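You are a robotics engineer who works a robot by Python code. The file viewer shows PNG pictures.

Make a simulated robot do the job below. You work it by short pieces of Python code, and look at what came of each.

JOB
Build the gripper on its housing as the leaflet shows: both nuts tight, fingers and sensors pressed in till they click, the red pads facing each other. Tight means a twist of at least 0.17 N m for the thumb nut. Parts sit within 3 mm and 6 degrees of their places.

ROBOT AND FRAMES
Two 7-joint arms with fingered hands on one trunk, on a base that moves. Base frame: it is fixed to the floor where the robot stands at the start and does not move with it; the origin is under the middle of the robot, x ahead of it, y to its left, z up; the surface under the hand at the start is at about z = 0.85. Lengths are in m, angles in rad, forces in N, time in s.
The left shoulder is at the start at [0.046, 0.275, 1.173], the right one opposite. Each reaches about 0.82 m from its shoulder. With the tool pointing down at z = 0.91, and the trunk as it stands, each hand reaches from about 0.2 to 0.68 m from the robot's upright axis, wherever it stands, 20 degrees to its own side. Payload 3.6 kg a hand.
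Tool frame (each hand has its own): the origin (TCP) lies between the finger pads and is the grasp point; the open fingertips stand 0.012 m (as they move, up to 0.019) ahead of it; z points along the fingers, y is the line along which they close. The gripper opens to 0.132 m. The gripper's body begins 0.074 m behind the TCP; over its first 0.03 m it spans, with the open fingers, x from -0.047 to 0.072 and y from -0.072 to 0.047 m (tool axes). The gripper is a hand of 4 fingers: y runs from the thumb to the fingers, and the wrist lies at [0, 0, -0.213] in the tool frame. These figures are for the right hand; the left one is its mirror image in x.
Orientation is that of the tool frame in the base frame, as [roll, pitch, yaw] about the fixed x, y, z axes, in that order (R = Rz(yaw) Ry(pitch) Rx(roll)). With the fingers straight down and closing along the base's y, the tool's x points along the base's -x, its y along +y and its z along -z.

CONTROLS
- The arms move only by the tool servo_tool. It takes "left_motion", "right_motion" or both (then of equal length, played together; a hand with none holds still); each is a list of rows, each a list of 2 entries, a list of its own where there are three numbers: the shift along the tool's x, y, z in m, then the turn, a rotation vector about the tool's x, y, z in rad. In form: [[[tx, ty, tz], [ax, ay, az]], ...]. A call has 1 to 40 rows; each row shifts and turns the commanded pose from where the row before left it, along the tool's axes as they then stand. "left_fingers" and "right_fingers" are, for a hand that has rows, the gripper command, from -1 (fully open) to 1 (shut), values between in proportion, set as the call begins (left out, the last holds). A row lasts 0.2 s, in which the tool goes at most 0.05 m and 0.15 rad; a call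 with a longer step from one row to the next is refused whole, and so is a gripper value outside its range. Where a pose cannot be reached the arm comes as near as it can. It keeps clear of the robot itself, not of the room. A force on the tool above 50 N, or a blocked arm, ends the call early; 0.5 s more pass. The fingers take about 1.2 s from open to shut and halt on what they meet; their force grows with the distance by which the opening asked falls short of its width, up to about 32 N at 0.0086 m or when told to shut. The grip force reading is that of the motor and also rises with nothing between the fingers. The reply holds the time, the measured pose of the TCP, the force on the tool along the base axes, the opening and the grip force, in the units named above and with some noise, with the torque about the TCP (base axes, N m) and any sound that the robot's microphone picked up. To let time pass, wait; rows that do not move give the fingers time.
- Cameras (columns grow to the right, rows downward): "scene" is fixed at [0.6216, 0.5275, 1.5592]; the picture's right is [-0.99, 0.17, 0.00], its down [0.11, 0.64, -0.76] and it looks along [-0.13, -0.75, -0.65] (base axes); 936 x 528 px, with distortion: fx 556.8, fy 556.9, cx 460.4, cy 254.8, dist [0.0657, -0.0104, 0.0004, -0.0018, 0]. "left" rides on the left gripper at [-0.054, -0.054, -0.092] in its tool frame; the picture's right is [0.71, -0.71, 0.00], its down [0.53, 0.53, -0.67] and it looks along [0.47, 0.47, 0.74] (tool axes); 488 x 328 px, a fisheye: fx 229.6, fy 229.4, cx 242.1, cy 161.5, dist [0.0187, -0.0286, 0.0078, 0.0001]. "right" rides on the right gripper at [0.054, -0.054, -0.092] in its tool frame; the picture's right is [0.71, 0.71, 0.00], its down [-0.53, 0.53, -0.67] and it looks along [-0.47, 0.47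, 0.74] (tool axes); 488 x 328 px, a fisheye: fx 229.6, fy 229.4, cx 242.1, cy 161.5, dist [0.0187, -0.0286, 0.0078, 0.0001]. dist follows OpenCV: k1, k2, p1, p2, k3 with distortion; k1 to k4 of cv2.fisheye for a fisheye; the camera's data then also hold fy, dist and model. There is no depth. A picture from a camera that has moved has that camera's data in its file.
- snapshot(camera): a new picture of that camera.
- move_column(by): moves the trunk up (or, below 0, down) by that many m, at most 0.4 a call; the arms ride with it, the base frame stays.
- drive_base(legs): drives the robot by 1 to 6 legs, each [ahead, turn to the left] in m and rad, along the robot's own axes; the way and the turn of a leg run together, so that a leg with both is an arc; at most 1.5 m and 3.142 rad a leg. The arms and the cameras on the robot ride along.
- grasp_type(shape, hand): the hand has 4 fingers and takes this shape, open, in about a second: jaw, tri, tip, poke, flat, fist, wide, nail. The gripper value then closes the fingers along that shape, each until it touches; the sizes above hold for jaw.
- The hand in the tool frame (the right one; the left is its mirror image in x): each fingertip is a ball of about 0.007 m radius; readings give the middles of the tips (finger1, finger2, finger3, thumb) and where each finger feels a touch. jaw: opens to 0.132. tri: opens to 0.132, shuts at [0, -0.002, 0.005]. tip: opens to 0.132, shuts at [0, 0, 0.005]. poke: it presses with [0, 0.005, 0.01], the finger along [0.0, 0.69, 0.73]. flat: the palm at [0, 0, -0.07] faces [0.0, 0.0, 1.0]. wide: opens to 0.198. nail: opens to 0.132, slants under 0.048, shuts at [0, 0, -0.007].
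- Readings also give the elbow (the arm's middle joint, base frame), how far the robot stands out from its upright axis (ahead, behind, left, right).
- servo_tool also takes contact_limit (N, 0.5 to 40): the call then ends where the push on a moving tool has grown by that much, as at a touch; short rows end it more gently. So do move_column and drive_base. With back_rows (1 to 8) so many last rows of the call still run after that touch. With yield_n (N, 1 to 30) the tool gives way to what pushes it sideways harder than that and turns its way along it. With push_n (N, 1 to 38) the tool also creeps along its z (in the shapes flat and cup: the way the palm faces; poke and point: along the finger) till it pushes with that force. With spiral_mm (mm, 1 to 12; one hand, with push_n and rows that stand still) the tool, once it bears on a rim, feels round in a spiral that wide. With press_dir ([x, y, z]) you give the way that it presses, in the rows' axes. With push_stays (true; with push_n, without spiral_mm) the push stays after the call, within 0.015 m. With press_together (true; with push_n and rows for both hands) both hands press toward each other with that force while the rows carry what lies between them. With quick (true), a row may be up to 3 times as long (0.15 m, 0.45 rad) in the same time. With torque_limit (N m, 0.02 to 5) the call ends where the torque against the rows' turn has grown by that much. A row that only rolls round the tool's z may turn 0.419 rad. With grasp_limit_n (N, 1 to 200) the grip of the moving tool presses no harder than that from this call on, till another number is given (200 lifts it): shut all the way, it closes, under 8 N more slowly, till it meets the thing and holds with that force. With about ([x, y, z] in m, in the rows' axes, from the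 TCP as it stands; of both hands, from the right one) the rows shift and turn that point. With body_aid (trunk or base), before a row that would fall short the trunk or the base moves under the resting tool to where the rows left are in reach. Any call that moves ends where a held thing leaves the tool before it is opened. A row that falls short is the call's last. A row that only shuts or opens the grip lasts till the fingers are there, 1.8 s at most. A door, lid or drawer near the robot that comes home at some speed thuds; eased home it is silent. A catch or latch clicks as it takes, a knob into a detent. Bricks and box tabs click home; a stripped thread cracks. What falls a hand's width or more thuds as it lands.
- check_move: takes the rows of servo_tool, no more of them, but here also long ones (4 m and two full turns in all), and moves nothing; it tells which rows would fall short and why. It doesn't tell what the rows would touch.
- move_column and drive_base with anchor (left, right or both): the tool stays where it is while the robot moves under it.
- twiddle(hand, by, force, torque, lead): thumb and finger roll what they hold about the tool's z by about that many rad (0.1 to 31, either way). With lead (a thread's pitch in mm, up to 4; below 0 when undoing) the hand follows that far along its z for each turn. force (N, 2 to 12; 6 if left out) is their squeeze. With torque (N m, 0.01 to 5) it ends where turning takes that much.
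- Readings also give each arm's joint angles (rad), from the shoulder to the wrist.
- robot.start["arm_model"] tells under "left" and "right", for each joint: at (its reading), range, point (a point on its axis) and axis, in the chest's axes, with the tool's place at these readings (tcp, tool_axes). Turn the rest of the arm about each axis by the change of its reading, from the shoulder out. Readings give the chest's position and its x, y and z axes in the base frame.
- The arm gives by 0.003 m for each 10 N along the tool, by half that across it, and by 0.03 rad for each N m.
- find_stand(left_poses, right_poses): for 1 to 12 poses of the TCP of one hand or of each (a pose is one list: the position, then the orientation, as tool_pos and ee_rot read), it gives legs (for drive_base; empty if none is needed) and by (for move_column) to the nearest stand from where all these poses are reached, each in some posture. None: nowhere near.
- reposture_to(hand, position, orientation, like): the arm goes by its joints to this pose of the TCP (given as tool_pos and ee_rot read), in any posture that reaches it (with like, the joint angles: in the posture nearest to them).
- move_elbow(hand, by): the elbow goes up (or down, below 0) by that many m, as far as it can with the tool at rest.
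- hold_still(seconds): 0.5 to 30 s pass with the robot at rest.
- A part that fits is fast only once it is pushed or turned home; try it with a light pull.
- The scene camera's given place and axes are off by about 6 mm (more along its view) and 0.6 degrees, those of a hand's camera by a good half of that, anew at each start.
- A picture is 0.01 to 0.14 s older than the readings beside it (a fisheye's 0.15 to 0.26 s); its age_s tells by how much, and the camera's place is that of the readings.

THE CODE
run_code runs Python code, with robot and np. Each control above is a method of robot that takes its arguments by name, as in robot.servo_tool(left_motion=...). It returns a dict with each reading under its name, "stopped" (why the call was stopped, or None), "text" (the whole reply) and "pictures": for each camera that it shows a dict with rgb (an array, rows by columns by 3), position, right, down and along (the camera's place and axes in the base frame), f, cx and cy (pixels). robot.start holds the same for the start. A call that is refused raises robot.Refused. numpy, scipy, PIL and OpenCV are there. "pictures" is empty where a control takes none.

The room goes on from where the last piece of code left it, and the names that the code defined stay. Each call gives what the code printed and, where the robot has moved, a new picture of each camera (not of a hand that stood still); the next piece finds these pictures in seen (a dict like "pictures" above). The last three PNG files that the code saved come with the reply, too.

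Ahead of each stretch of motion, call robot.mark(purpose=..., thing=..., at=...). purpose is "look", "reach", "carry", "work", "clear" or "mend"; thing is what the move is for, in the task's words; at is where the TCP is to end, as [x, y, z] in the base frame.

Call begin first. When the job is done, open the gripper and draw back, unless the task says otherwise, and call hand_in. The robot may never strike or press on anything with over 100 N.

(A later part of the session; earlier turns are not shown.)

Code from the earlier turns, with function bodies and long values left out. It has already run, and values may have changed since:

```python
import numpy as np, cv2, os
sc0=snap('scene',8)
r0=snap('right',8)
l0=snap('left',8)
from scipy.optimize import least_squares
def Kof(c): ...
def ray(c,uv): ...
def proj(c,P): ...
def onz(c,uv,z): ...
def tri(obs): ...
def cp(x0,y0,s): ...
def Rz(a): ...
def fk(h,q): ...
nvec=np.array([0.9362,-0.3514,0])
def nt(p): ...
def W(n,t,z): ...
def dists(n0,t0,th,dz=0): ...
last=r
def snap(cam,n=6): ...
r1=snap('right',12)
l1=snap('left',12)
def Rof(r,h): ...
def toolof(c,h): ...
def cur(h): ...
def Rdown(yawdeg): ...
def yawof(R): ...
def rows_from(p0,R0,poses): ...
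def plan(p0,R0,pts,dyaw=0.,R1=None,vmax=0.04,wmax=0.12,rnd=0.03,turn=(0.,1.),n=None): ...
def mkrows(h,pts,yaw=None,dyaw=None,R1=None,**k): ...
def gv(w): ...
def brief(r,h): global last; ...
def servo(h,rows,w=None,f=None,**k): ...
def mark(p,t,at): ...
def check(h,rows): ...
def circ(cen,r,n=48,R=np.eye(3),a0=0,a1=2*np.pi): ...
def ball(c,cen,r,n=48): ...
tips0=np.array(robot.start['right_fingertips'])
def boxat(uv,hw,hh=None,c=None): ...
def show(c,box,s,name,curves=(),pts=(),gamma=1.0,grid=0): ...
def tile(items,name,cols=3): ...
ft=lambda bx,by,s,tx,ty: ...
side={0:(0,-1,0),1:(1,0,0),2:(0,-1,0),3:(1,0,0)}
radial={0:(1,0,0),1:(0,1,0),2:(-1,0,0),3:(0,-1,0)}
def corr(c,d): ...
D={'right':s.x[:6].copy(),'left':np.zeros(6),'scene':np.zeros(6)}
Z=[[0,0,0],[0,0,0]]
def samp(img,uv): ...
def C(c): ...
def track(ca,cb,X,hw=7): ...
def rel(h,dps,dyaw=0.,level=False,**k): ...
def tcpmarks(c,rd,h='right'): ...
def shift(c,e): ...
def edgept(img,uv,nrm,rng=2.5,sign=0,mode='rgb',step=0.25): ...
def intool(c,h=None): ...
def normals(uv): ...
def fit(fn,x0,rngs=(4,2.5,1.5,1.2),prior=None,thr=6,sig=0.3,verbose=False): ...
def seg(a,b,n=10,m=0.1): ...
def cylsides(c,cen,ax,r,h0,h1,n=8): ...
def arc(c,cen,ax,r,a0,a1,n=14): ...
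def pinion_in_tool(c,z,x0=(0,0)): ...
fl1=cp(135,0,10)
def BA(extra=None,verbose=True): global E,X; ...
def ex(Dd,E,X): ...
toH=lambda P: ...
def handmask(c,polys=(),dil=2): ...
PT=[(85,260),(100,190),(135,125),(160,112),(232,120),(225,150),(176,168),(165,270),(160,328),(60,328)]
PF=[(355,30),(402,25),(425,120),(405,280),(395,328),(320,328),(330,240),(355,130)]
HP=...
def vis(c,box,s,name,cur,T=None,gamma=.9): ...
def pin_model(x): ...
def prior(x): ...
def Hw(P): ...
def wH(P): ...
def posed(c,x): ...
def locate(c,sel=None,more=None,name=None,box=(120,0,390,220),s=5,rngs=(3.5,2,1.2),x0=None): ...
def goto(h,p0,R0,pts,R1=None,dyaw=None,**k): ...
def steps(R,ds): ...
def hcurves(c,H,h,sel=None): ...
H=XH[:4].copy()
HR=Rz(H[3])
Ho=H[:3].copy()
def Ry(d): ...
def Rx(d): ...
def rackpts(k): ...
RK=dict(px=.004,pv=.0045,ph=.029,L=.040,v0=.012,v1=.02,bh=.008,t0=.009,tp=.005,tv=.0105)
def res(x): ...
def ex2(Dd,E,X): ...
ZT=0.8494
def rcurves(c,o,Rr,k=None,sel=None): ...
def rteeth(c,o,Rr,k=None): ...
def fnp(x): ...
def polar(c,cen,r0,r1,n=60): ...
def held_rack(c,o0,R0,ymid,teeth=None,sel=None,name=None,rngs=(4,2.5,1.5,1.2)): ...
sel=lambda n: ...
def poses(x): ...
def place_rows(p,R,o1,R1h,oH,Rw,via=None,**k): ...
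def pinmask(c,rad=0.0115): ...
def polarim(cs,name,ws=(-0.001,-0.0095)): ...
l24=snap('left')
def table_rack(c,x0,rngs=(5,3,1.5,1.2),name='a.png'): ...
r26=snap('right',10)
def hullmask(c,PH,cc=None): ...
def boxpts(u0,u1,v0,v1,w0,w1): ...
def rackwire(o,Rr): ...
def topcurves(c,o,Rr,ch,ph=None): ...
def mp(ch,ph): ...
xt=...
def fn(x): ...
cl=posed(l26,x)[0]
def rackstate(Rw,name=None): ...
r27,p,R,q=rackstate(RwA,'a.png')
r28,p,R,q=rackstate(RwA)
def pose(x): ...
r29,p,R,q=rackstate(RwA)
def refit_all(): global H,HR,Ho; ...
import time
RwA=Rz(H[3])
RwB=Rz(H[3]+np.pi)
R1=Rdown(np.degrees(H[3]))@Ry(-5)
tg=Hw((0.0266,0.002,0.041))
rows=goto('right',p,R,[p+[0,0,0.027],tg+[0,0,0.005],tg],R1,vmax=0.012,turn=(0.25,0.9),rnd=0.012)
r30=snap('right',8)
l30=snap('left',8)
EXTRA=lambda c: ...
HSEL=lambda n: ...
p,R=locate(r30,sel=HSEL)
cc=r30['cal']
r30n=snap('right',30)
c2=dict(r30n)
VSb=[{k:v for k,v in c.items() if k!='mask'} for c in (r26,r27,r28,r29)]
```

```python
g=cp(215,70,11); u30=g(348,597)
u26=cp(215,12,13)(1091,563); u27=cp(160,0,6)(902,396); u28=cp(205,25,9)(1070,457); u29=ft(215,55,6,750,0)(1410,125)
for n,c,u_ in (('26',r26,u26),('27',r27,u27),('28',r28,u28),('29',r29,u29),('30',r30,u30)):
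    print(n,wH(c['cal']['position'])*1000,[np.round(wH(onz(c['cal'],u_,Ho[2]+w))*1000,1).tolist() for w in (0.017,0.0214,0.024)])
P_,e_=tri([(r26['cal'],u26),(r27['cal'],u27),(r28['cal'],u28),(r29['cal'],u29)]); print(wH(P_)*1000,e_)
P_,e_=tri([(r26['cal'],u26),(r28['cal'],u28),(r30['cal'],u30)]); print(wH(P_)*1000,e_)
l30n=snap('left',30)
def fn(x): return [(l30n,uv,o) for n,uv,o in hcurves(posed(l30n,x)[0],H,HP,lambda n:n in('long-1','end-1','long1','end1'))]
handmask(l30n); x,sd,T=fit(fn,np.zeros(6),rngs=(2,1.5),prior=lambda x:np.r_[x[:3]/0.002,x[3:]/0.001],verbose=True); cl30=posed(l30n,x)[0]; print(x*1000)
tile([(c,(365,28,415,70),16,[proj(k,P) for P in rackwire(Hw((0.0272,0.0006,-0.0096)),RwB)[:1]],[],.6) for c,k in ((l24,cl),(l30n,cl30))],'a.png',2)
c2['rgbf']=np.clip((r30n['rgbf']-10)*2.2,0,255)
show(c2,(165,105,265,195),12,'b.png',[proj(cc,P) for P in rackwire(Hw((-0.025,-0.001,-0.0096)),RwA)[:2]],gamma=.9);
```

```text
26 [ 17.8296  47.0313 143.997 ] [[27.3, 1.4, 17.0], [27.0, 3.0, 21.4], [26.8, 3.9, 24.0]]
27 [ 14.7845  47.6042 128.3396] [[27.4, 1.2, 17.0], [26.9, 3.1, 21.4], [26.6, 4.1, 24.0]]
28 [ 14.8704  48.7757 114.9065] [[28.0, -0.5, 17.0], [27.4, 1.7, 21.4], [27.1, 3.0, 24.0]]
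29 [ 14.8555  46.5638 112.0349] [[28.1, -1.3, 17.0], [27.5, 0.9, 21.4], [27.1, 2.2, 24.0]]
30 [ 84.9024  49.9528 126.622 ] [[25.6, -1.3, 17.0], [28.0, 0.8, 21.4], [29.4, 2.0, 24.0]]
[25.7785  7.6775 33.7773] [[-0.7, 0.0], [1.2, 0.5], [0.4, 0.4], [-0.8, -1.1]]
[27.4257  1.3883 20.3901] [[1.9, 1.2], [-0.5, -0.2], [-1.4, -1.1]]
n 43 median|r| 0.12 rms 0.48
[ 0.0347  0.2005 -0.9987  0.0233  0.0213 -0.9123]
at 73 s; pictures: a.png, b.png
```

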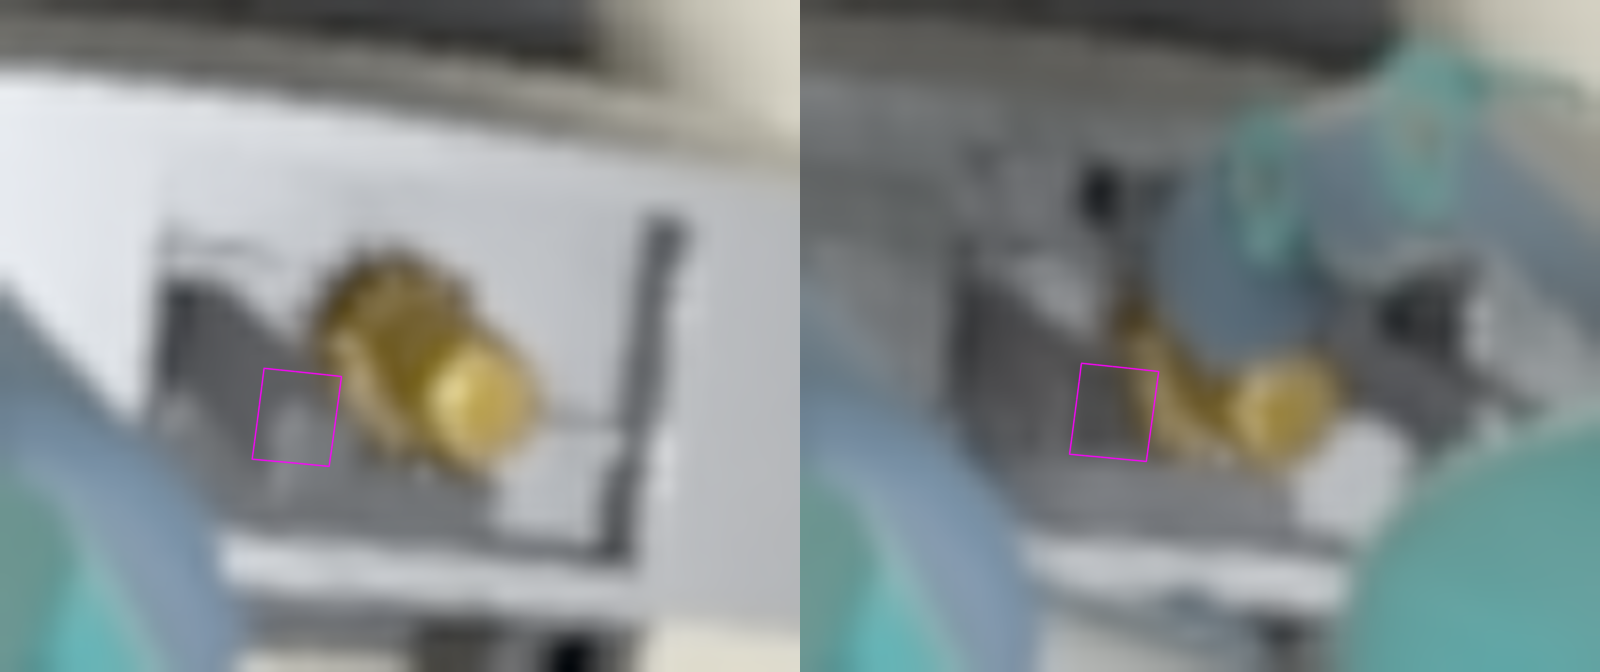

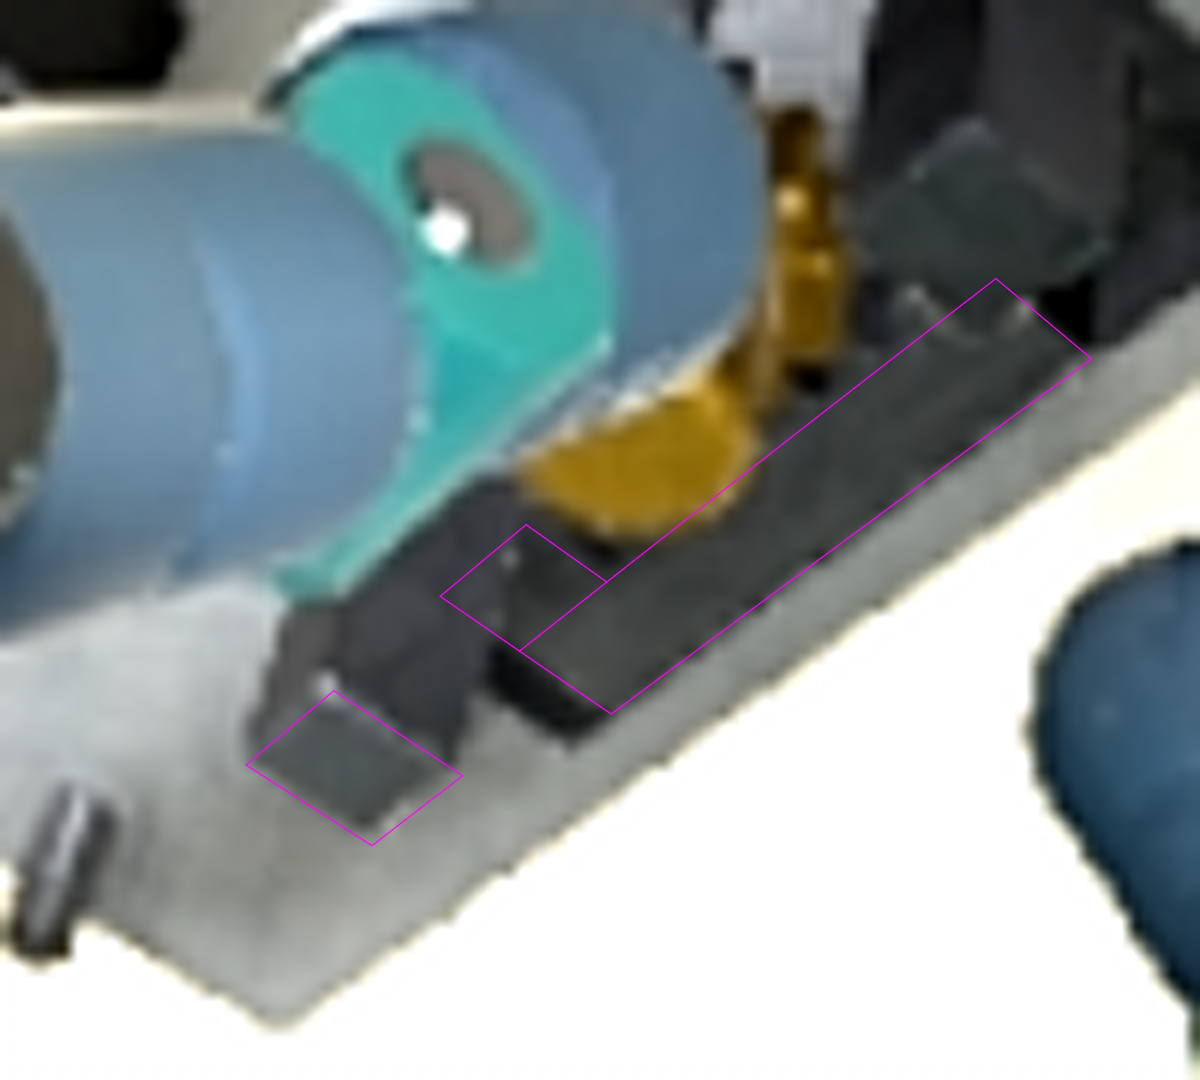

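```python
# wall: boundary between the red band and the grey wall, and the table's back edge
def line_plane(c,uvs):
    d=ray(c,uvs); return np.array([d@nvec/np.hypot(d@nvec,d[:,2]),d[:,2]/np.hypot(d@nvec,d[:,2])]).T, np.array([c['position']@nvec,c['position'][2]])
def bound(c,a,b,n=8,rng=5):
    uv=np.array(a,float)+np.linspace(0,1,n)[:,None]*(np.array(b,float)-a); nn=normals(uv); off,st=edgept(c['rgbf'],uv,nn,rng); return uv+nn*off[:,None]
d1,p1=line_plane(C(sc0),bound(sc0,(20,221),(280,11))); d2,p2=line_plane(C(r0),bound(r0,(12,220),(70,263)))
print(d1,d2); a=np.median(d1,0); b=np.median(d2,0); t=np.linalg.solve(np.stack([a,-b],1),p2-p1); print('wall n,z',p1+a*t[0])
print('table back',[nt(q) for q in onz(C(sc0),bound(sc0,(310,135),(332,112),3),ZT)])
tips0L=np.array(robot.start['left_fingertips']); items=[]; ctl=intool(l0)
for i in range(4):
    uv=proj(ctl,tips0L[i]); b=boxat(uv+[0,8],32); print(i,tips0L[i],uv,b); items.append((l1,b,6,[proj(ctl,ball(ctl,tips0L[i],0.007))],[uv],0.8))
ctr=intool(r0)
for i in (0,1,2,3):
    uv=proj(ctr,tips0[i]); b=boxat(uv+[0,8],32); print(i,uv,b); items.append((r1,b,6,[proj(ctr,ball(ctr,tips0[i],0.007))],[uv],0.7))
tile(items,'a.png',4)
```

```text
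[[ 0.8313 -0.5558]
 [ 0.83   -0.5578]
 [ 0.8352 -0.55  ]
 [ 0.8371 -0.5471]
 [ 0.8386 -0.5448]
 [ 0.8338 -0.552 ]
 [ 0.8339 -0.552 ]
 [ 0.8423 -0.539 ]] [[ 0.9707 -0.2402]
 [ 0.9707 -0.2402]
 [ 0.9709 -0.2397]
 [ 0.971  -0.2392]
 [ 0.9709 -0.2395]
 [ 0.9712 -0.2383]
 [ 0.9712 -0.2382]
 [ 0.9712 -0.2381]]
wall n,z [1.1063 1.0817]
table back [array([ 1.0116, -0.486 ,  0.8494]), array([ 1.0109, -0.5541,  0.8494]), array([ 1.0102, -0.6273,  0.8494])]
0 [-0.0728 -0.0003  0.0051] [129.0215  57.0293] (97, 33, 161, 97)
1 [-0.0001  0.0731  0.0049] [169.5821 201.9674] (138, 178, 202, 242)
2 [0.0728 0.0002 0.0052] [313.0347 201.6128] (281, 178, 345, 242)
3 [-0.0003 -0.0727  0.0047] [353.418   56.7872] (321, 33, 385, 97)
0 [358.6466  56.3734] (327, 32, 391, 96)
1 [315.4942 204.0353] (283, 180, 347, 244)
2 [166.793  206.0203] (135, 182, 199, 246)
3 [120.8827  55.6562] (89, 32, 153, 96)
at 73 s; pictures: a.png
```

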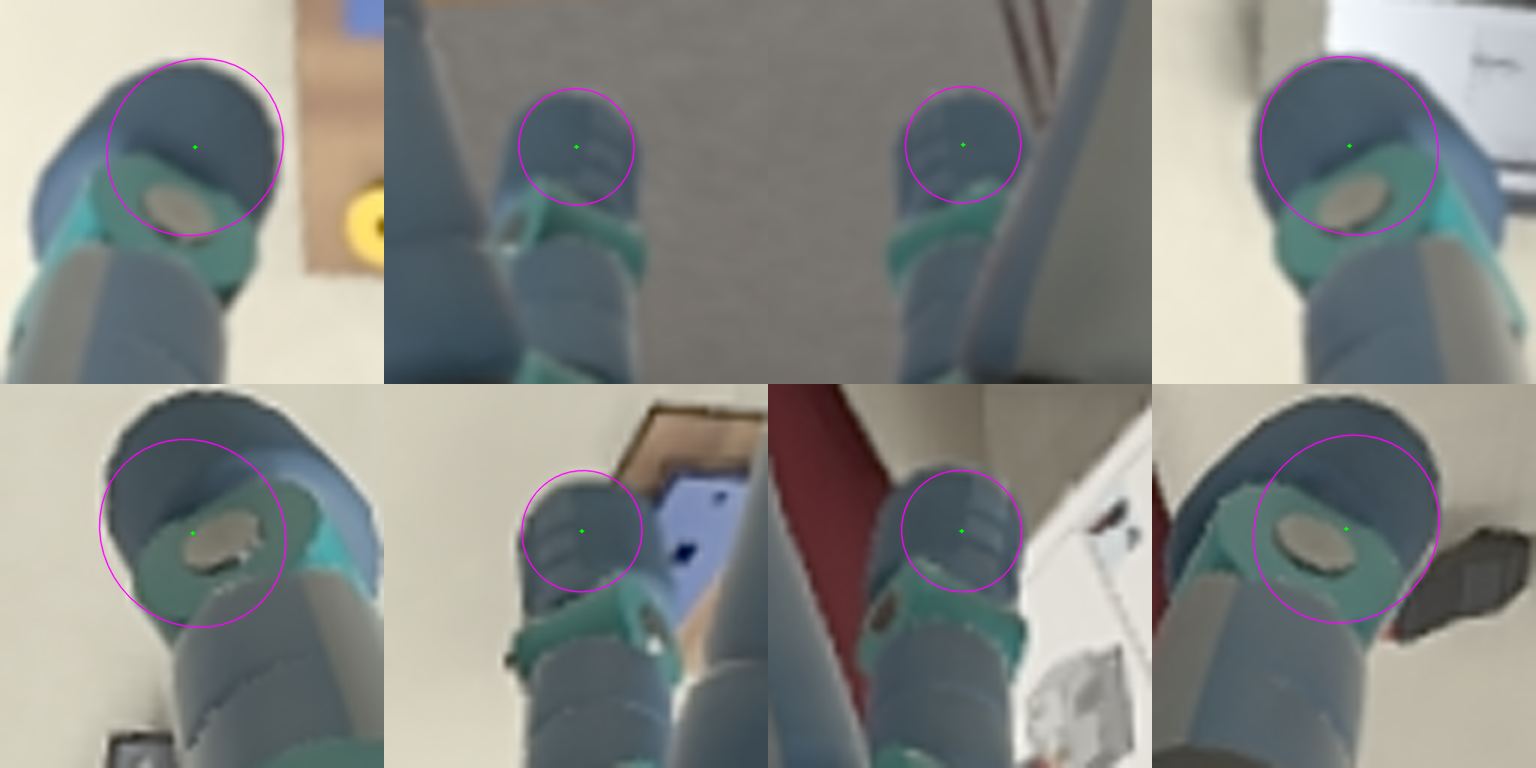

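```python
capsR={0:ft(327,32,6,0,384)(222,540),1:ft(283,180,6,384,384)(650,622),2:ft(135,182,6,768,384)(882,613),3:ft(89,32,6,1152,384)(1314,542)}
capsL={0:ft(97,33,6,0,0)(179,213),1:ft(138,178,6,384,0)(516,227),3:ft(321,33,6,1152,0)(1354,203)}
g3=cp(0,0,3); midR={0:g3(1131,327),3:g3(312,327)}; midL={0:g3(354,352),3:g3(1080,348)}
mir=np.array([-1,1,1.]); DL0=D['left'].copy()
def capP(T,i,w,o,m=1,k=1.):
    nom=np.array(radial[i])*0.073+[0,0,.005]; dev=T[i]*(mir if m<0 else 1)-nom
    P=nom+dev*k+np.array(side[i])*w+np.array(radial[i])*o[0]+[0,0,o[1]]; return P*(mir if m<0 else 1)
def res(x,wp):
    D['left']=x[:6]; cl_=intool(l0); out=[(x[:6]-DL0)/np.array([.0015,.0015,.0015,.003,.0025,.002])*wp,[(x[9]-x[6]-0.001)/0.001]]
    for i,uv in capsR.items(): out.append((proj(ctr,capP(tips0,i,x[6],x[7:9],1,.8))-uv)/0.7)
    for i,uv in midR.items(): out.append((proj(ctr,capP(tips0,i,x[9],x[10:12],1,.5))-uv)/0.7)
    for i,uv in capsL.items(): out.append((proj(cl_,capP(tips0L,i,x[6],x[7:9],-1,.8))-uv)/0.7)
    for i,uv in midL.items(): out.append((proj(cl_,capP(tips0L,i,x[9],x[10:12],-1,.5))-uv)/0.7)
    return np.concatenate(out)
for wp in (np.array([.1,.1,.1,1,1,1]),1):
    s=least_squares(res,np.r_[DL0,0.008,-0.004,-0.018,0.009,-0.012,-0.04],x_scale=.001,args=(wp,)); print(s.x*1000,s.cost,np.sqrt(np.diag(np.linalg.inv(s.jac.T@s.jac)))[:6]*1000); print(np.round(s.fun,1))
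D['left']=s.x[:6].copy(); print(DL0*1000,D['right']*1000)
```

```text
[  1.3842  -1.156   -3.0124  -2.6644  -3.3392   1.2993   6.8376  -2.4502 -16.1214   7.3457 -13.2445 -42.9507] 11.721743855269972 [0.2656 0.2664 0.3414 2.6826 2.3266 1.6319]
[ 0.  -0.2 -0.2 -0.9 -0.8  0.2 -0.5  0.2  1.   1.1 -2.1  1.3 -0.3 -0.7 -0.1 -1.5  0.2 -2.  -0.  -0.5 -0.8 -0.6  1.6 -1.   0.3  0.9 -0.7  0.3  0.5]
[  1.3654  -1.0947  -2.8858  -2.019   -3.2682   1.3199   6.8434  -2.4866 -16.1331   7.4872 -13.2964 -43.1143] 14.70406658150717 [0.2607 0.2613 0.3318 2.6566 2.3005 1.6294]
[ 0.5 -1.5 -1.8 -0.7 -0.7  0.2 -0.4  0.1  1.1  1.1 -2.1  1.3 -0.3 -0.6 -0.  -1.6  0.2 -1.9  0.1 -0.6 -0.9 -0.7  1.8 -0.9  0.2  0.8 -0.8  0.5  0.4]
[ 0.6352  1.2249 -0.2121  0.0168 -1.4137  0.8573] [ 1.0174 -0.0798  6.6133  0.0467 -2.1994  1.4441]
at 73 s; pictures: none, as the robot has not moved
```

```python
pL,RL=cur('left'); pR,RR=cur('right')
tgL=np.array([0.5915,0.0338,0.915]); tgR=np.array([0.7693,-0.5236,0.945])
N=21
rowsL=goto('left',pL,RL,[tgL+[-0.008,-0.007,0.08],tgL],Rdown(190.1),n=N,rnd=0.05,turn=(0,.8))
rowsR=goto('right',pR,RR,[pR+[0,0,0.035],tgR+[-0.02,0.018,0.045],tgR],Rdown(314.5),dyaw=314.5-360-yawof(RR),n=N,rnd=0.03,turn=(0.05,.95))
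print([ (round(max(np.linalg.norm(r[0]) for r in rw),3),round(max(np.linalg.norm(r[1]) for r in rw),3)) for rw in (rowsL,rowsR)])
ck=robot.check_move(left_motion=rowsL,right_motion=rowsR)['text']; print(ck)
if 'every row is in reach' in ck and max(np.linalg.norm(r[1]) for r in rowsR)<0.15:
    mark('reach','cover',tgL)
    r=robot.servo_tool(left_motion=rowsL,right_motion=rowsR,left_fingers=gv(0.098),right_fingers=gv(0.034)); brief(r,'right'); brief(r,'left'); print(r['left_elbow'],r['right_elbow'])
```

```text
[(np.float64(0.013), np.float64(0.009)), (np.float64(0.026), np.float64(0.117))]
every row is in reach
left fingertips at the last pose, as now bent (base frame): [[0.663, 0.047, 0.911], [0.578, 0.106, 0.911], [0.519, 0.021, 0.911], [0.604, -0.038, 0.911]]
right fingertips at the last pose, as now bent (base frame): [[0.838, -0.589, 0.957], [0.759, -0.533, 0.941], [0.703, -0.453, 0.955], [0.784, -0.508, 0.942]]
t 78.7 stopped: None | tool_pos=[0.772, -0.522, 0.9466] wrist_force=[0.3, 0.7, -1.3] moment=[0.0, 0.0, 0.01] width=0.0331 gripper_force=0.0 joint angles=[1.246, 1.162, -1.14, 1.019, -1.55, 1.546, -0.354]
   > left joints allow a turn about the tool's z of: [2.094, -3.84]
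   > right joints allow a turn about the tool's z of: [3.316, -2.618]
   pose [ 0.7719 -0.5215  0.9477] yaw 314.73 z [ 0.0044  0.0013 -1.    ] tips [[0.0952, 0.0, -0.0103], [0.0, 0.0236, 0.0068], [-0.0959, 0.0002, -0.0089], [0.0004, -0.0227, 0.0056]]
t 78.7 stopped: None | tool_pos=[0.5912, 0.0348, 0.9159] wrist_force=[-0.6, 0.2, -0.6] moment=[0.0, -0.01, 0.03] width=0.0965 gripper_force=0.0 joint angles=[1.543, 0.456, -1.398, 1.107, -1.518, 1.449, -0.761]
   > left joints allow a turn about the tool's z of: [2.094, -3.84]
   > right joints allow a turn about the tool's z of: [3.316, -2.618]
   pose [0.5925 0.0336 0.9166] yaw 190.09 z [-0.0004  0.0022 -1.    ] tips [[-0.0552, -0.0003, 0.005], [0.0003, 0.0547, 0.0053], [0.0548, -0.0001, 0.0052], [-0.0003, -0.055, 0.0051]]
[0.3413, 0.1798, 1.1672] [0.4947, -0.6135, 1.1672]
at 79 s; pictures: scene, right, left
```

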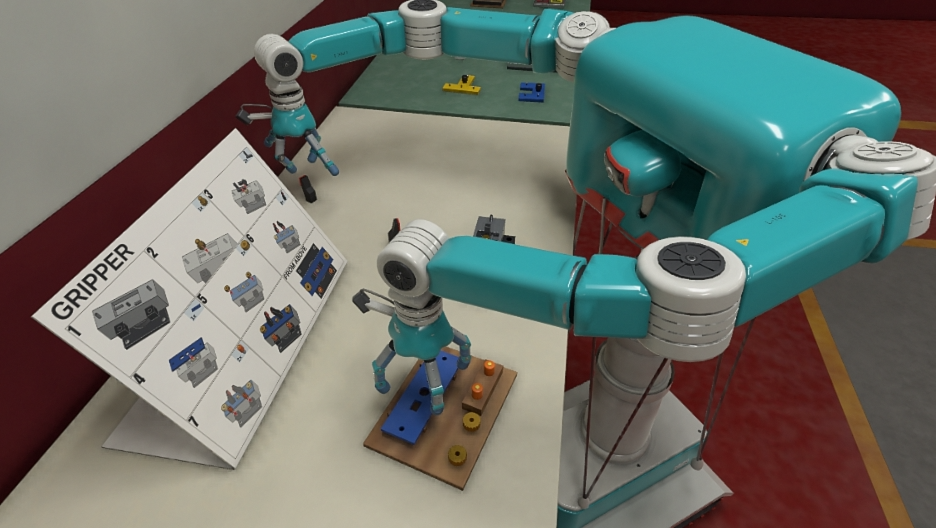

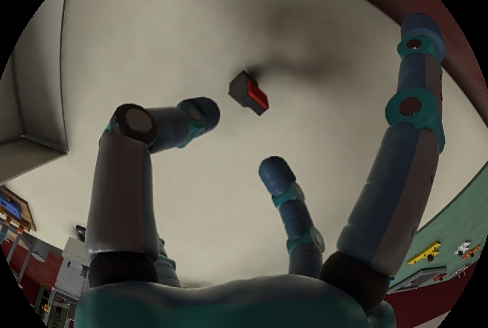

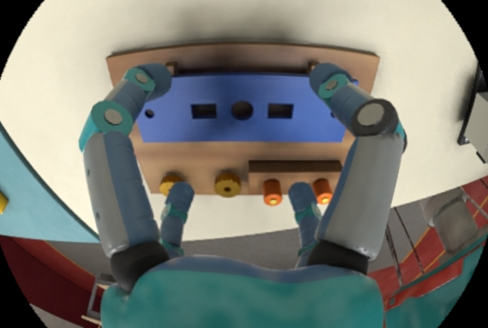

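```python
l31=snap('left',12); r31=snap('right',10); sc31=snap('scene',8)
show(l31,(60,0,430,260),4,'a.png',gamma=1.0); show(sc31,(450,205,530,300),11,'b.png',gamma=.8);
```

```text
at 79 s; pictures: a.png, b.png
```

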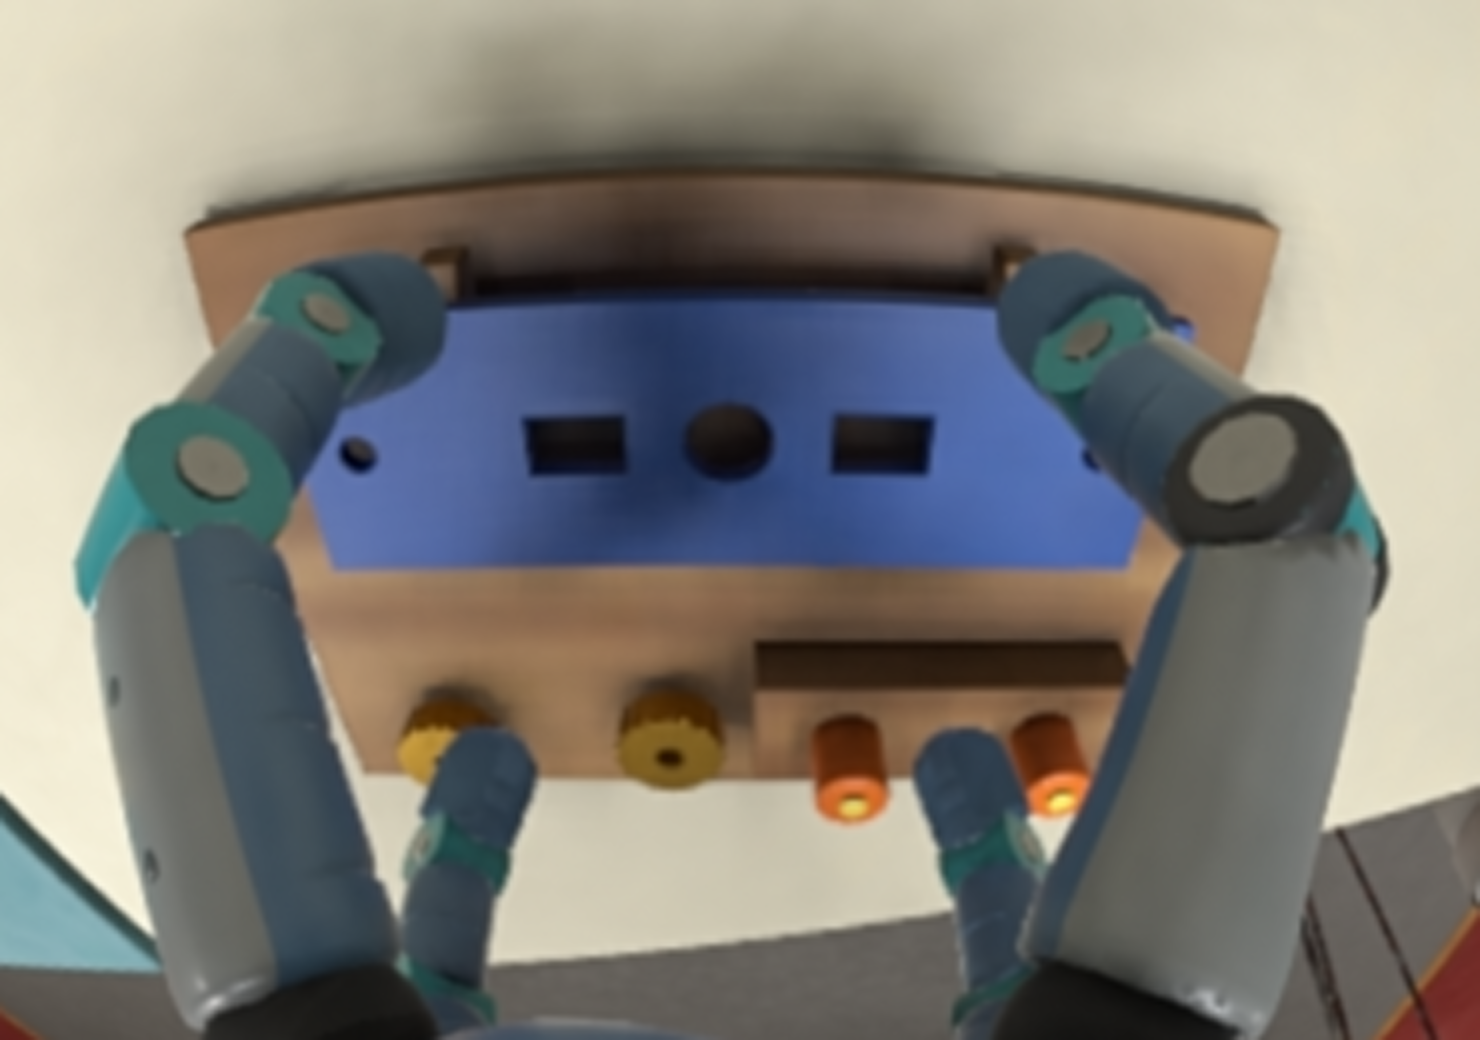

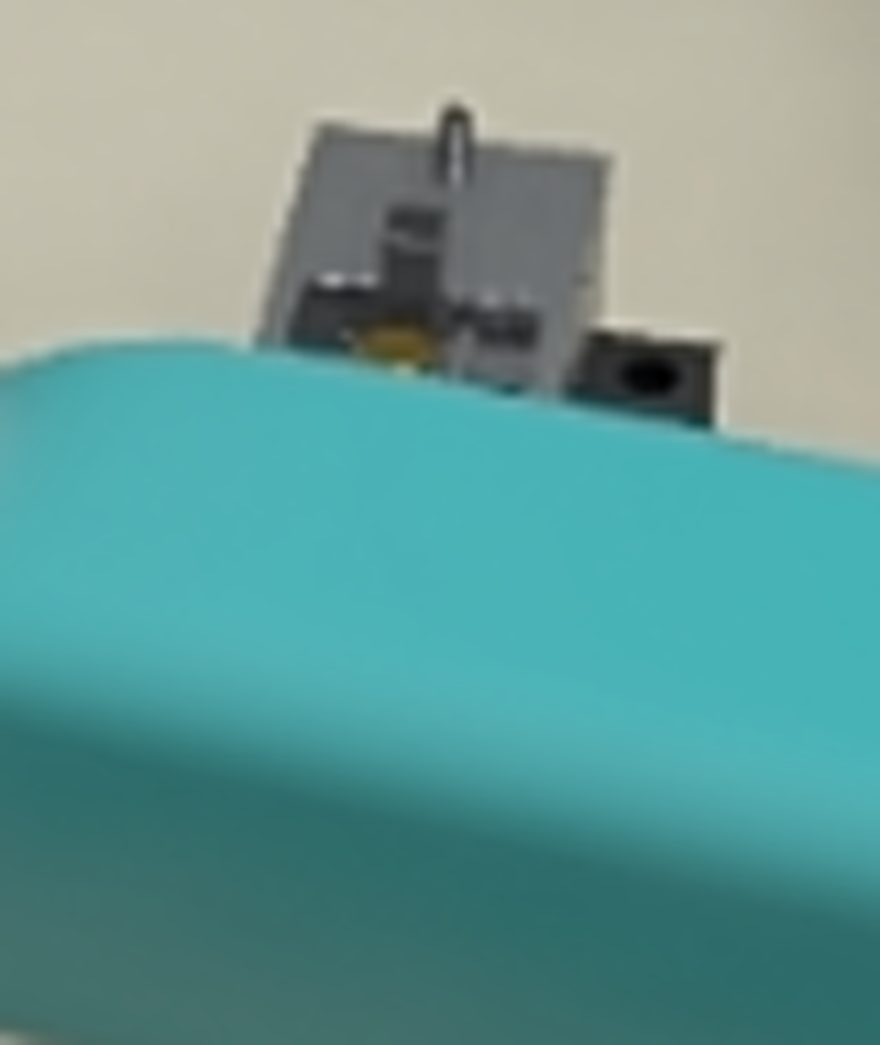

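```python
CP=dict(ca=.0775,cb=.026,s0=.0172,s1=.0346,sw=.0061,cr=.0079,hr=.0036,hu=.066,th=.003)
def ccurves(c,o,Rc,k=None,sel=None):
    k=k or CP; out=[]
    def add(n,P,**kw):
        if sel is None or sel(n): out.append((n,proj(c,np.asarray(P)@Rc.T+o),kw))
    B=dict(mode=(-0.3,0,1))
    for s in (1,-1):
        add(f'long{s}',seg((-k['ca'],s*k['cb'],0),(k['ca'],s*k['cb'],0),50,.03),**B); add(f'end{s}',seg((s*k['ca'],-k['cb'],0),(s*k['ca'],k['cb'],0),14,.08),**B)
        for t in (1,-1): add(f'slot{s}',seg((s*k['s0'],t*k['sw'],0),(s*k['s1'],t*k['sw'],0),8,.15),**B)
        for u_ in ('s0','s1'): add(f'slot{s}',seg((s*k[u_],-k['sw'],0),(s*k[u_],k['sw'],0),5,.2),**B)
        add(f'hole{s}',circ((s*k['hu'],0,0),k['hr'],12),**B)
    add('centre',circ((0,0,0),k['cr'],24),**B)
    return out
def polymask(c,polys,dil=1):
    m=np.zeros(c['rgb'].shape[:2],np.uint8)
    for p in polys: cv2.fillPoly(m,[np.round(np.array(p)).astype(np.int32)],1)
    if c['cam']!='scene':
        yy,xx=np.mgrid[:328,:488]; m[np.hypot(xx-c['cx'],yy-c['cy'])>243]=1
    c['mask']=cv2.dilate(m,np.ones((2*dil+1,2*dil+1),np.uint8))>0
g=cp(60,0,4)
polymask(l31,[[g(*q) for q in [(290,265),(400,245),(455,300),(440,380),(345,420),(290,530),(400,1000),(150,1030),(70,580)]],[g(*q) for q in [(990,300),(1050,245),(1170,300),(1400,520),(1280,1030),(1020,950),(1160,540),(1060,425)]]])
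l1b={k:v for k,v in l1.items() if k!='mask'}; ks=['ca','cb','s0','s1','sw','cr','hr']
def fn(x):
    k=dict(CP); k.update(zip(ks,x[7:])); o=x[:3]; Rc=Rz(x[3])
    return [(l31,uv,o_) for n,uv,o_ in ccurves(C(l31),o,Rc,k,lambda n:n!='hole-1')]+[(l1b,uv,dict(o_,w=.5)) for n,uv,o_ in ccurves(shift(C(l1),x[4:7]),o,Rc,k)]
x,sd,T=fit(fn,np.r_[0.5915,0.0338,0.872,np.radians(55.1),0,0,0,[CP[k] for k in ks]],rngs=(4,2.5,1.5,1.2),prior=lambda x:x[4:7]/0.0012,verbose=True)
CP.update(zip(ks,x[7:])); xc=x[:4].copy(); print(x[:3],np.degrees(x[3]),x[4:7]*1000,{k:round(float(v)*1000,2) for k,v in CP.items()},np.round(sd*1000,2))
F=fn(x); vis(l31,(110,45,380,215),6,'a.png',[uv for c,uv,_ in F if c is l31],[t for f,t in zip(F,T) if f[0] is l31],gamma=.8)
cl31=C(l31); toC=lambda P:np.round((P-xc[:3])@Rz(xc[3])*1000,1)
cl1=shift(C(l1),x[4:7])
for n,a,b in (('bar L inner corner',g(462,265),fl1(415,52)),('bar R inner corner',g(1003,264),fl1(970,92)),('nut2',g(669,758),fl1(557,706)),('sen1',g(852,804),fl1(771,717)),('sen2',g(1060,800),fl1(1047,745)),('block corner',g(755,688),fl1(680,590)),('tray corner',g(1280,232),fl1(1335,66))):
    P_,e_=tri([(cl31,a),(cl1,b)]); print(n,toC(P_),P_,e_)
print('edge bottom',[toC(onz(cl31,g(730,288),xc[2]-t)) for t in (0.003,0.004)])
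p,R=toolof(l31,'left'); print('tool in cover',toC(p),yawof(R)-135-np.degrees(xc[3]))
```

```text
n 399 median|r| 0.08 rms 0.21
[0.5945 0.0315 0.8746] 55.060352765317205 [ 0.7881 -0.4945  1.8411] {'ca': 78.16, 'cb': 25.96, 's0': 17.5, 's1': 34.52, 'sw': 5.74, 'cr': 7.49, 'hr': 3.43, 'hu': 66.0, 'th': 3.0} [0.09 0.08 0.21 0.68 0.12 0.17 0.65 0.15 0.05 0.07 0.09 0.04 0.05 0.07]
bar L inner corner [ 43.  -31.8  -5.1] [0.6452 0.0486 0.8695] [[-0.7, -0.0], [0.3, 0.0]]
bar R inner corner [-44.7 -30.5  -8.2] [ 0.5939 -0.0226  0.8663] [[-0.4, 0.5], [0.2, -0.2]]
nut2 [13.7 81.  -1.1] [0.536  0.0892 0.8735] [[0.0, -0.0], [-0.0, 0.0]]
sen1 [-25.3  72.3  19.1] [0.5207 0.0522 0.8937] [[0.0, -0.0], [-0.0, 0.0]]
sen2 [-70.1  71.8  20. ] [0.4955 0.0151 0.8946] [[-0.0, 0.0], [0.0, -0.0]]
block corner [-5.9 58.3 -1. ] [0.5433 0.0601 0.8735] [[0.7, -0.2], [-0.3, 0.1]]
tray corner [-100.5  -42.2  -15.5] [ 0.5715 -0.075   0.8591] [[0.2, -0.4], [-0.1, 0.2]]
edge bottom [array([ -0.3, -26.8,  -3. ]), array([ -0.3, -26.4,  -4. ])]
tool in cover [ 0.6  2.8 42.1] 0.031056309477449417
at 79 s; pictures: a.png
```

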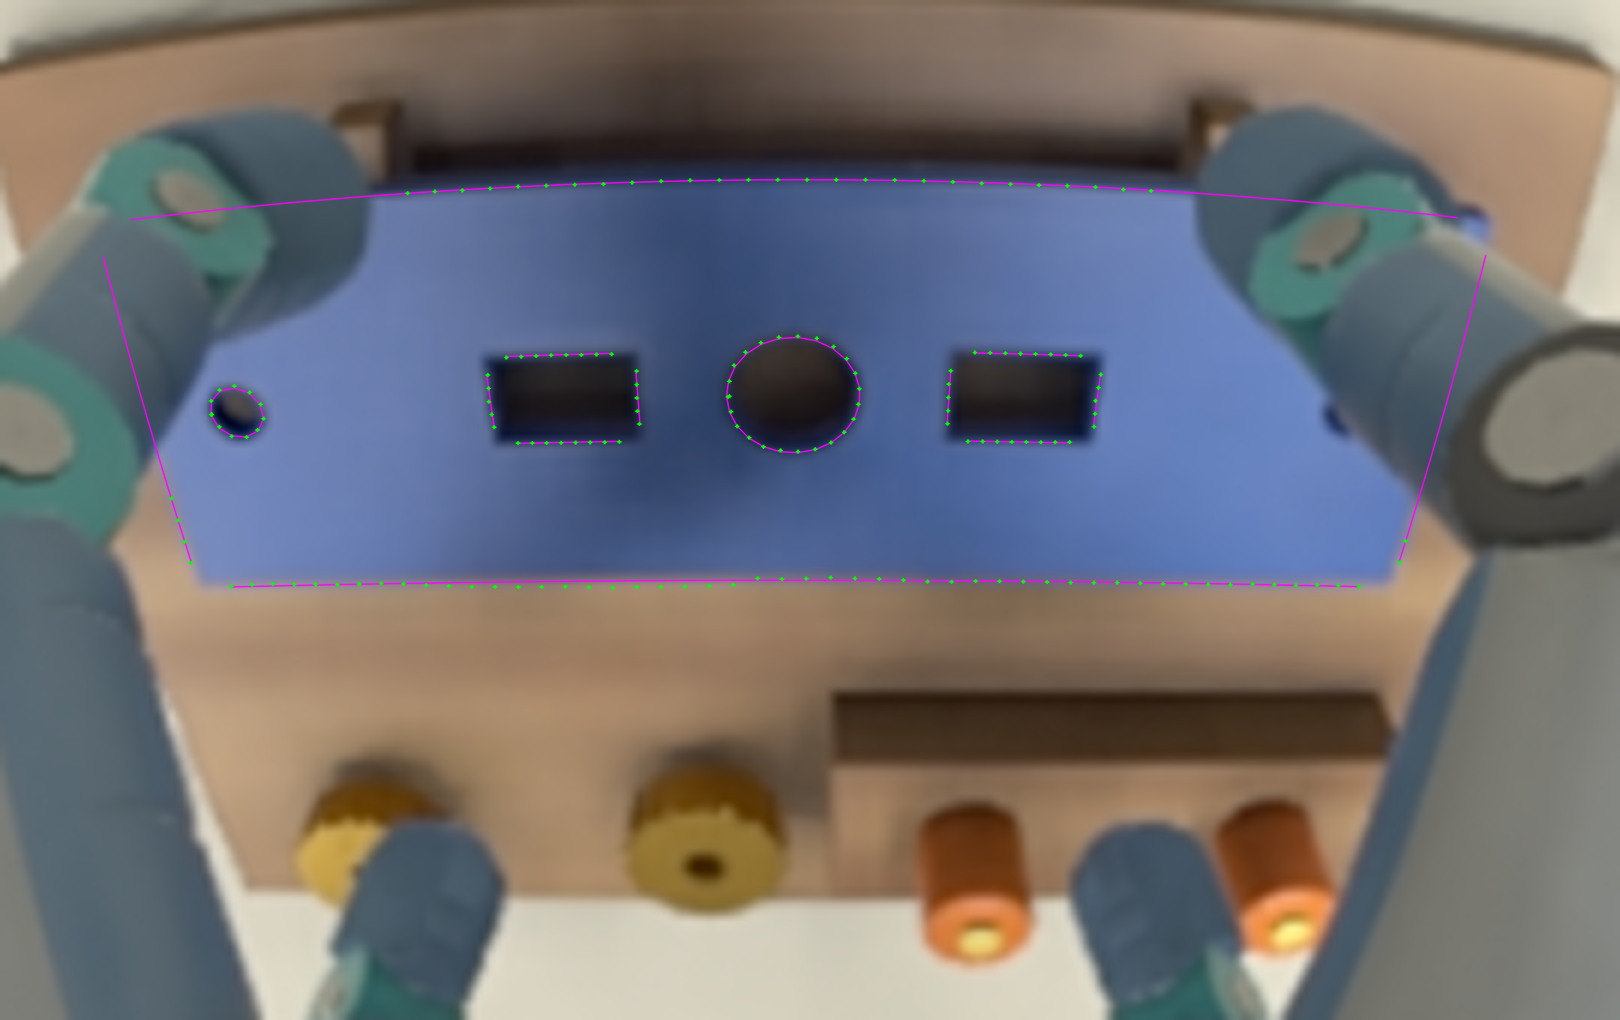

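```python
p,R=toolof(l31,'left'); tg=xc[:3]+Rz(xc[3])@[0,0.0010,0.002]; print(tg)
mark('reach','cover',tg)
r=servo('left',goto('left',p,R,[tg+[0,0,0.02],tg],Rdown(np.degrees(xc[3])+135),vmax=0.005,rnd=0.01),contact_limit=3)
```

```text
[0.5937 0.0321 0.8766]
t 81.1 stopped: None | tool_pos=[0.5927, 0.0326, 0.8767] wrist_force=[0.3, 0.8, -0.9] moment=[0.02, 0.01, 0.0] width=0.0965 gripper_force=0.1 joint angles=[1.489, 0.412, -1.426, 1.054, -1.553, 1.389, -0.78]
   > left joints allow a turn about the tool's z of: [2.094, -3.665]
   pose [0.5935 0.0329 0.8764] yaw 190.13 z [-0.0002  0.0006 -1.    ] tips [[-0.0552, -0.0003, 0.005], [0.0003, 0.0547, 0.0053], [0.0548, -0.0001, 0.0052], [-0.0003, -0.055, 0.0051]]
at 81 s; pictures: scene, left
```

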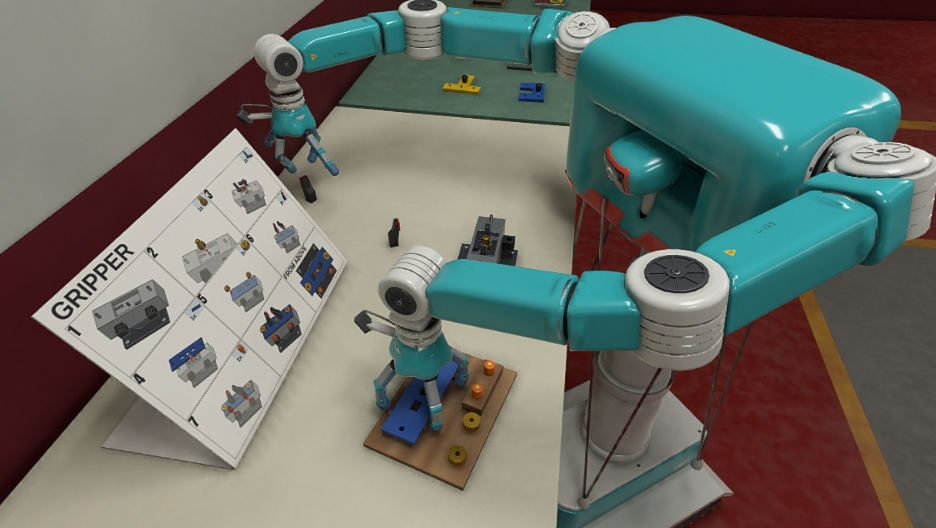

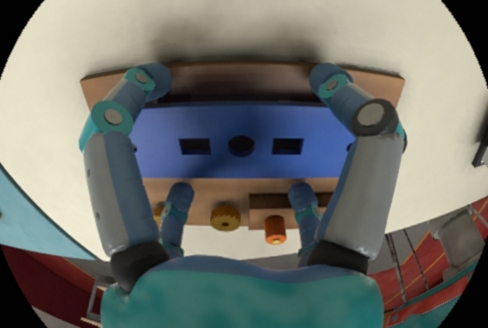

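```python
l32=snap('left',10); l32['mask']=l31['mask']
def fn(x): return [(l32,uv,o_) for n,uv,o_ in ccurves(C(l32),x[:3],Rz(x[3]),None,lambda n:not n.startswith(('hole','end')))]
x,sd,T=fit(fn,xc,rngs=(5,3,1.5,1.2),verbose=True); print(x[:3],np.degrees(x[3]),sd*1000); xc2=x.copy()
p,R=toolof(l32,'left'); print('tool in cover',(p-x[:3])@Rz(x[3])*1000,yawof(R)-135-np.degrees(x[3])); 
ctl=intool(l32)
vis(l32,(70,50,420,230),4,'a.png',[uv for c,uv,_ in fn(x)]+[(proj(ctl,ball(ctl,np.array(t),.007)),(0,255,255)) for t in last['left_fingertips']],T,gamma=.8);
```

```text
n 148 median|r| 0.13 rms 0.23
[0.5937 0.0325 0.8702] 55.2317133136483 [0.0587 0.0488 0.09   0.8177]
tool in cover [0.2612 0.3621 6.2839] -0.10081595686312994
at 81 s; pictures: a.png
```

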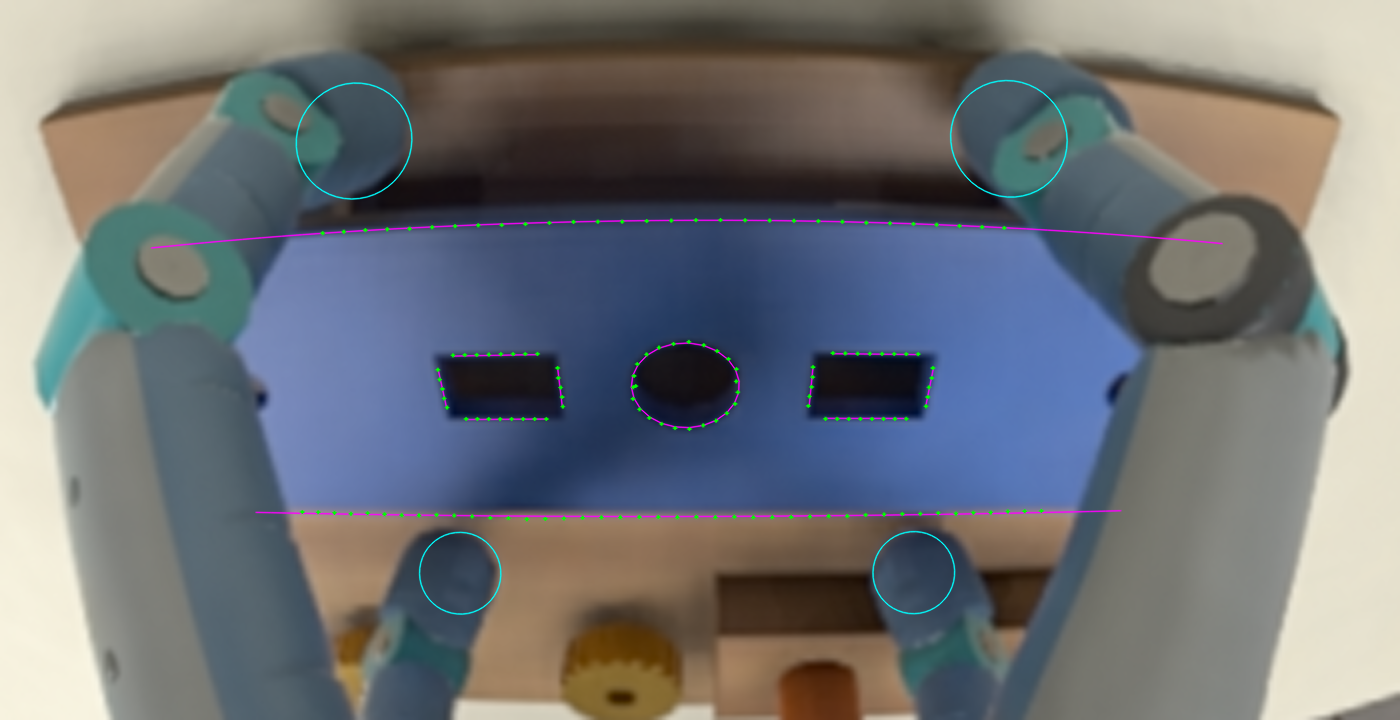

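```python
time.sleep(0.5); la=snap('left',6); print('after sleep',np.abs(la['rgbf']-l32['rgbf']).max(),la['age_s'])
r=robot.hold_still(seconds=0.5); brief(r,'left')
l33=snap('left',10); l33['mask']=l31['mask']; print('after hold',np.abs(l33['rgbf']-l32['rgbf']).max())
def fn(x): return [(l33,uv,o_) for n,uv,o_ in ccurves(C(l33),x[:3],Rz(x[3]),None,lambda n:not n.startswith(('hole','end')))]
x,sd,T=fit(fn,xc2,rngs=(5,3,1.5,1.2),verbose=True); print(x[:3],np.degrees(x[3])); xc3=x.copy()
p,R=toolof(l33,'left'); print('tool in cover',(p-x[:3])@Rz(x[3])*1000,yawof(R)-135-np.degrees(x[3]))
```

```text
after sleep 3.3666687 0.227
t 81.6 stopped: None | tool_pos=[0.5926, 0.0324, 0.8767] wrist_force=[0.0, 0.0, -0.3] moment=[0.01, 0.02, 0.01] width=0.0965 gripper_force=0.0 joint angles=[1.489, 0.412, -1.426, 1.054, -1.553, 1.389, -0.78]
   pose [0.5934 0.0327 0.8765] yaw 190.11 z [ 0.      0.0003 -1.    ] tips [[-0.0552, -0.0003, 0.005], [0.0003, 0.0547, 0.0053], [0.0548, -0.0001, 0.0052], [-0.0003, -0.055, 0.0051]]
after hold 138.0
n 145 median|r| 0.12 rms 0.28
[0.5932 0.0322 0.8723] 55.15952866349643
tool in cover [0.5258 0.1812 4.1852] -0.048144856871360275
at 82 s; pictures: scene
```

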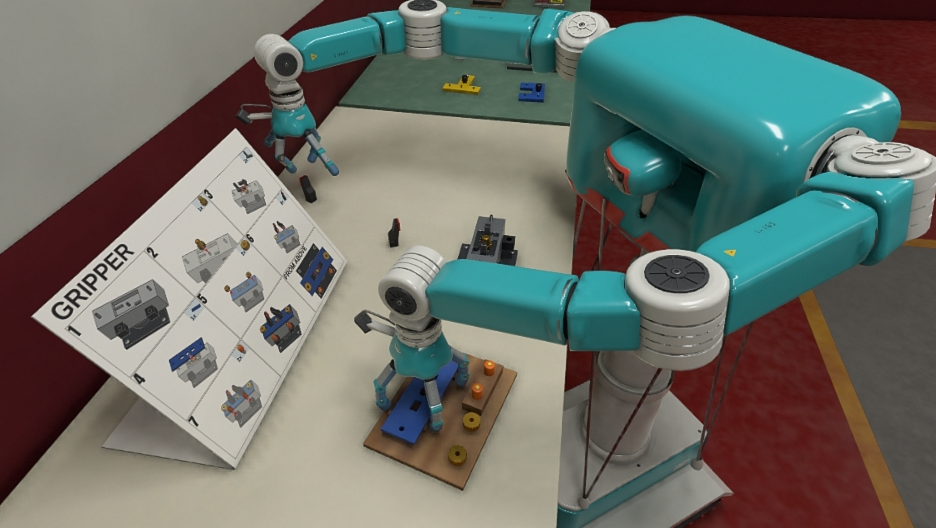

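```python
r=servo('left',[[[0,0,0.0016],[0,0,0]]])
r=servo('left',[Z],f=1,grasp_limit_n=7)
```

```text
t 82.0 stopped: None | tool_pos=[0.5927, 0.0336, 0.874] wrist_force=[0.9, 0.4, 0.6] moment=[0.02, 0.02, 0.04] width=0.0965 gripper_force=0.0 joint angles=[1.487, 0.412, -1.428, 1.054, -1.553, 1.388, -0.78]
   > left joints allow a turn about the tool's z of: [2.094, -3.665]
   pose [0.5939 0.0332 0.8744] yaw 190.02 z [ 0.0009 -0.0004 -1.    ] tips [[-0.0552, -0.0003, 0.005], [0.0003, 0.0547, 0.0053], [0.0548, -0.0001, 0.0052], [-0.0003, -0.055, 0.0051]]
t 83.8 stopped: None | tool_pos=[0.5927, 0.0335, 0.8738] wrist_force=[-0.6, 0.5, -0.1] moment=[0.02, -0.01, -0.02] width=0.0733 gripper_force=6.8 joint angles=[1.487, 0.412, -1.428, 1.054, -1.555, 1.388, -0.78]
   > left_touch: [[-0.0399, 0.0031, 0.0052], [-0.003, 0.0402, 0.005], [0.0392, -0.0029, 0.0048], [0.0031, -0.0409, 0.0048]]
   > left joints allow a turn about the tool's z of: [2.094, -3.665]
   pose [0.5939 0.0331 0.8742] yaw 190.01 z [ 0.0008 -0.0003 -1.    ] tips [[-0.0435, -0.0004, 0.0046], [0.0003, 0.043, 0.0056], [0.0423, 0.0, 0.005], [-0.0003, -0.0437, 0.0044]]
at 84 s; pictures: scene, left
```

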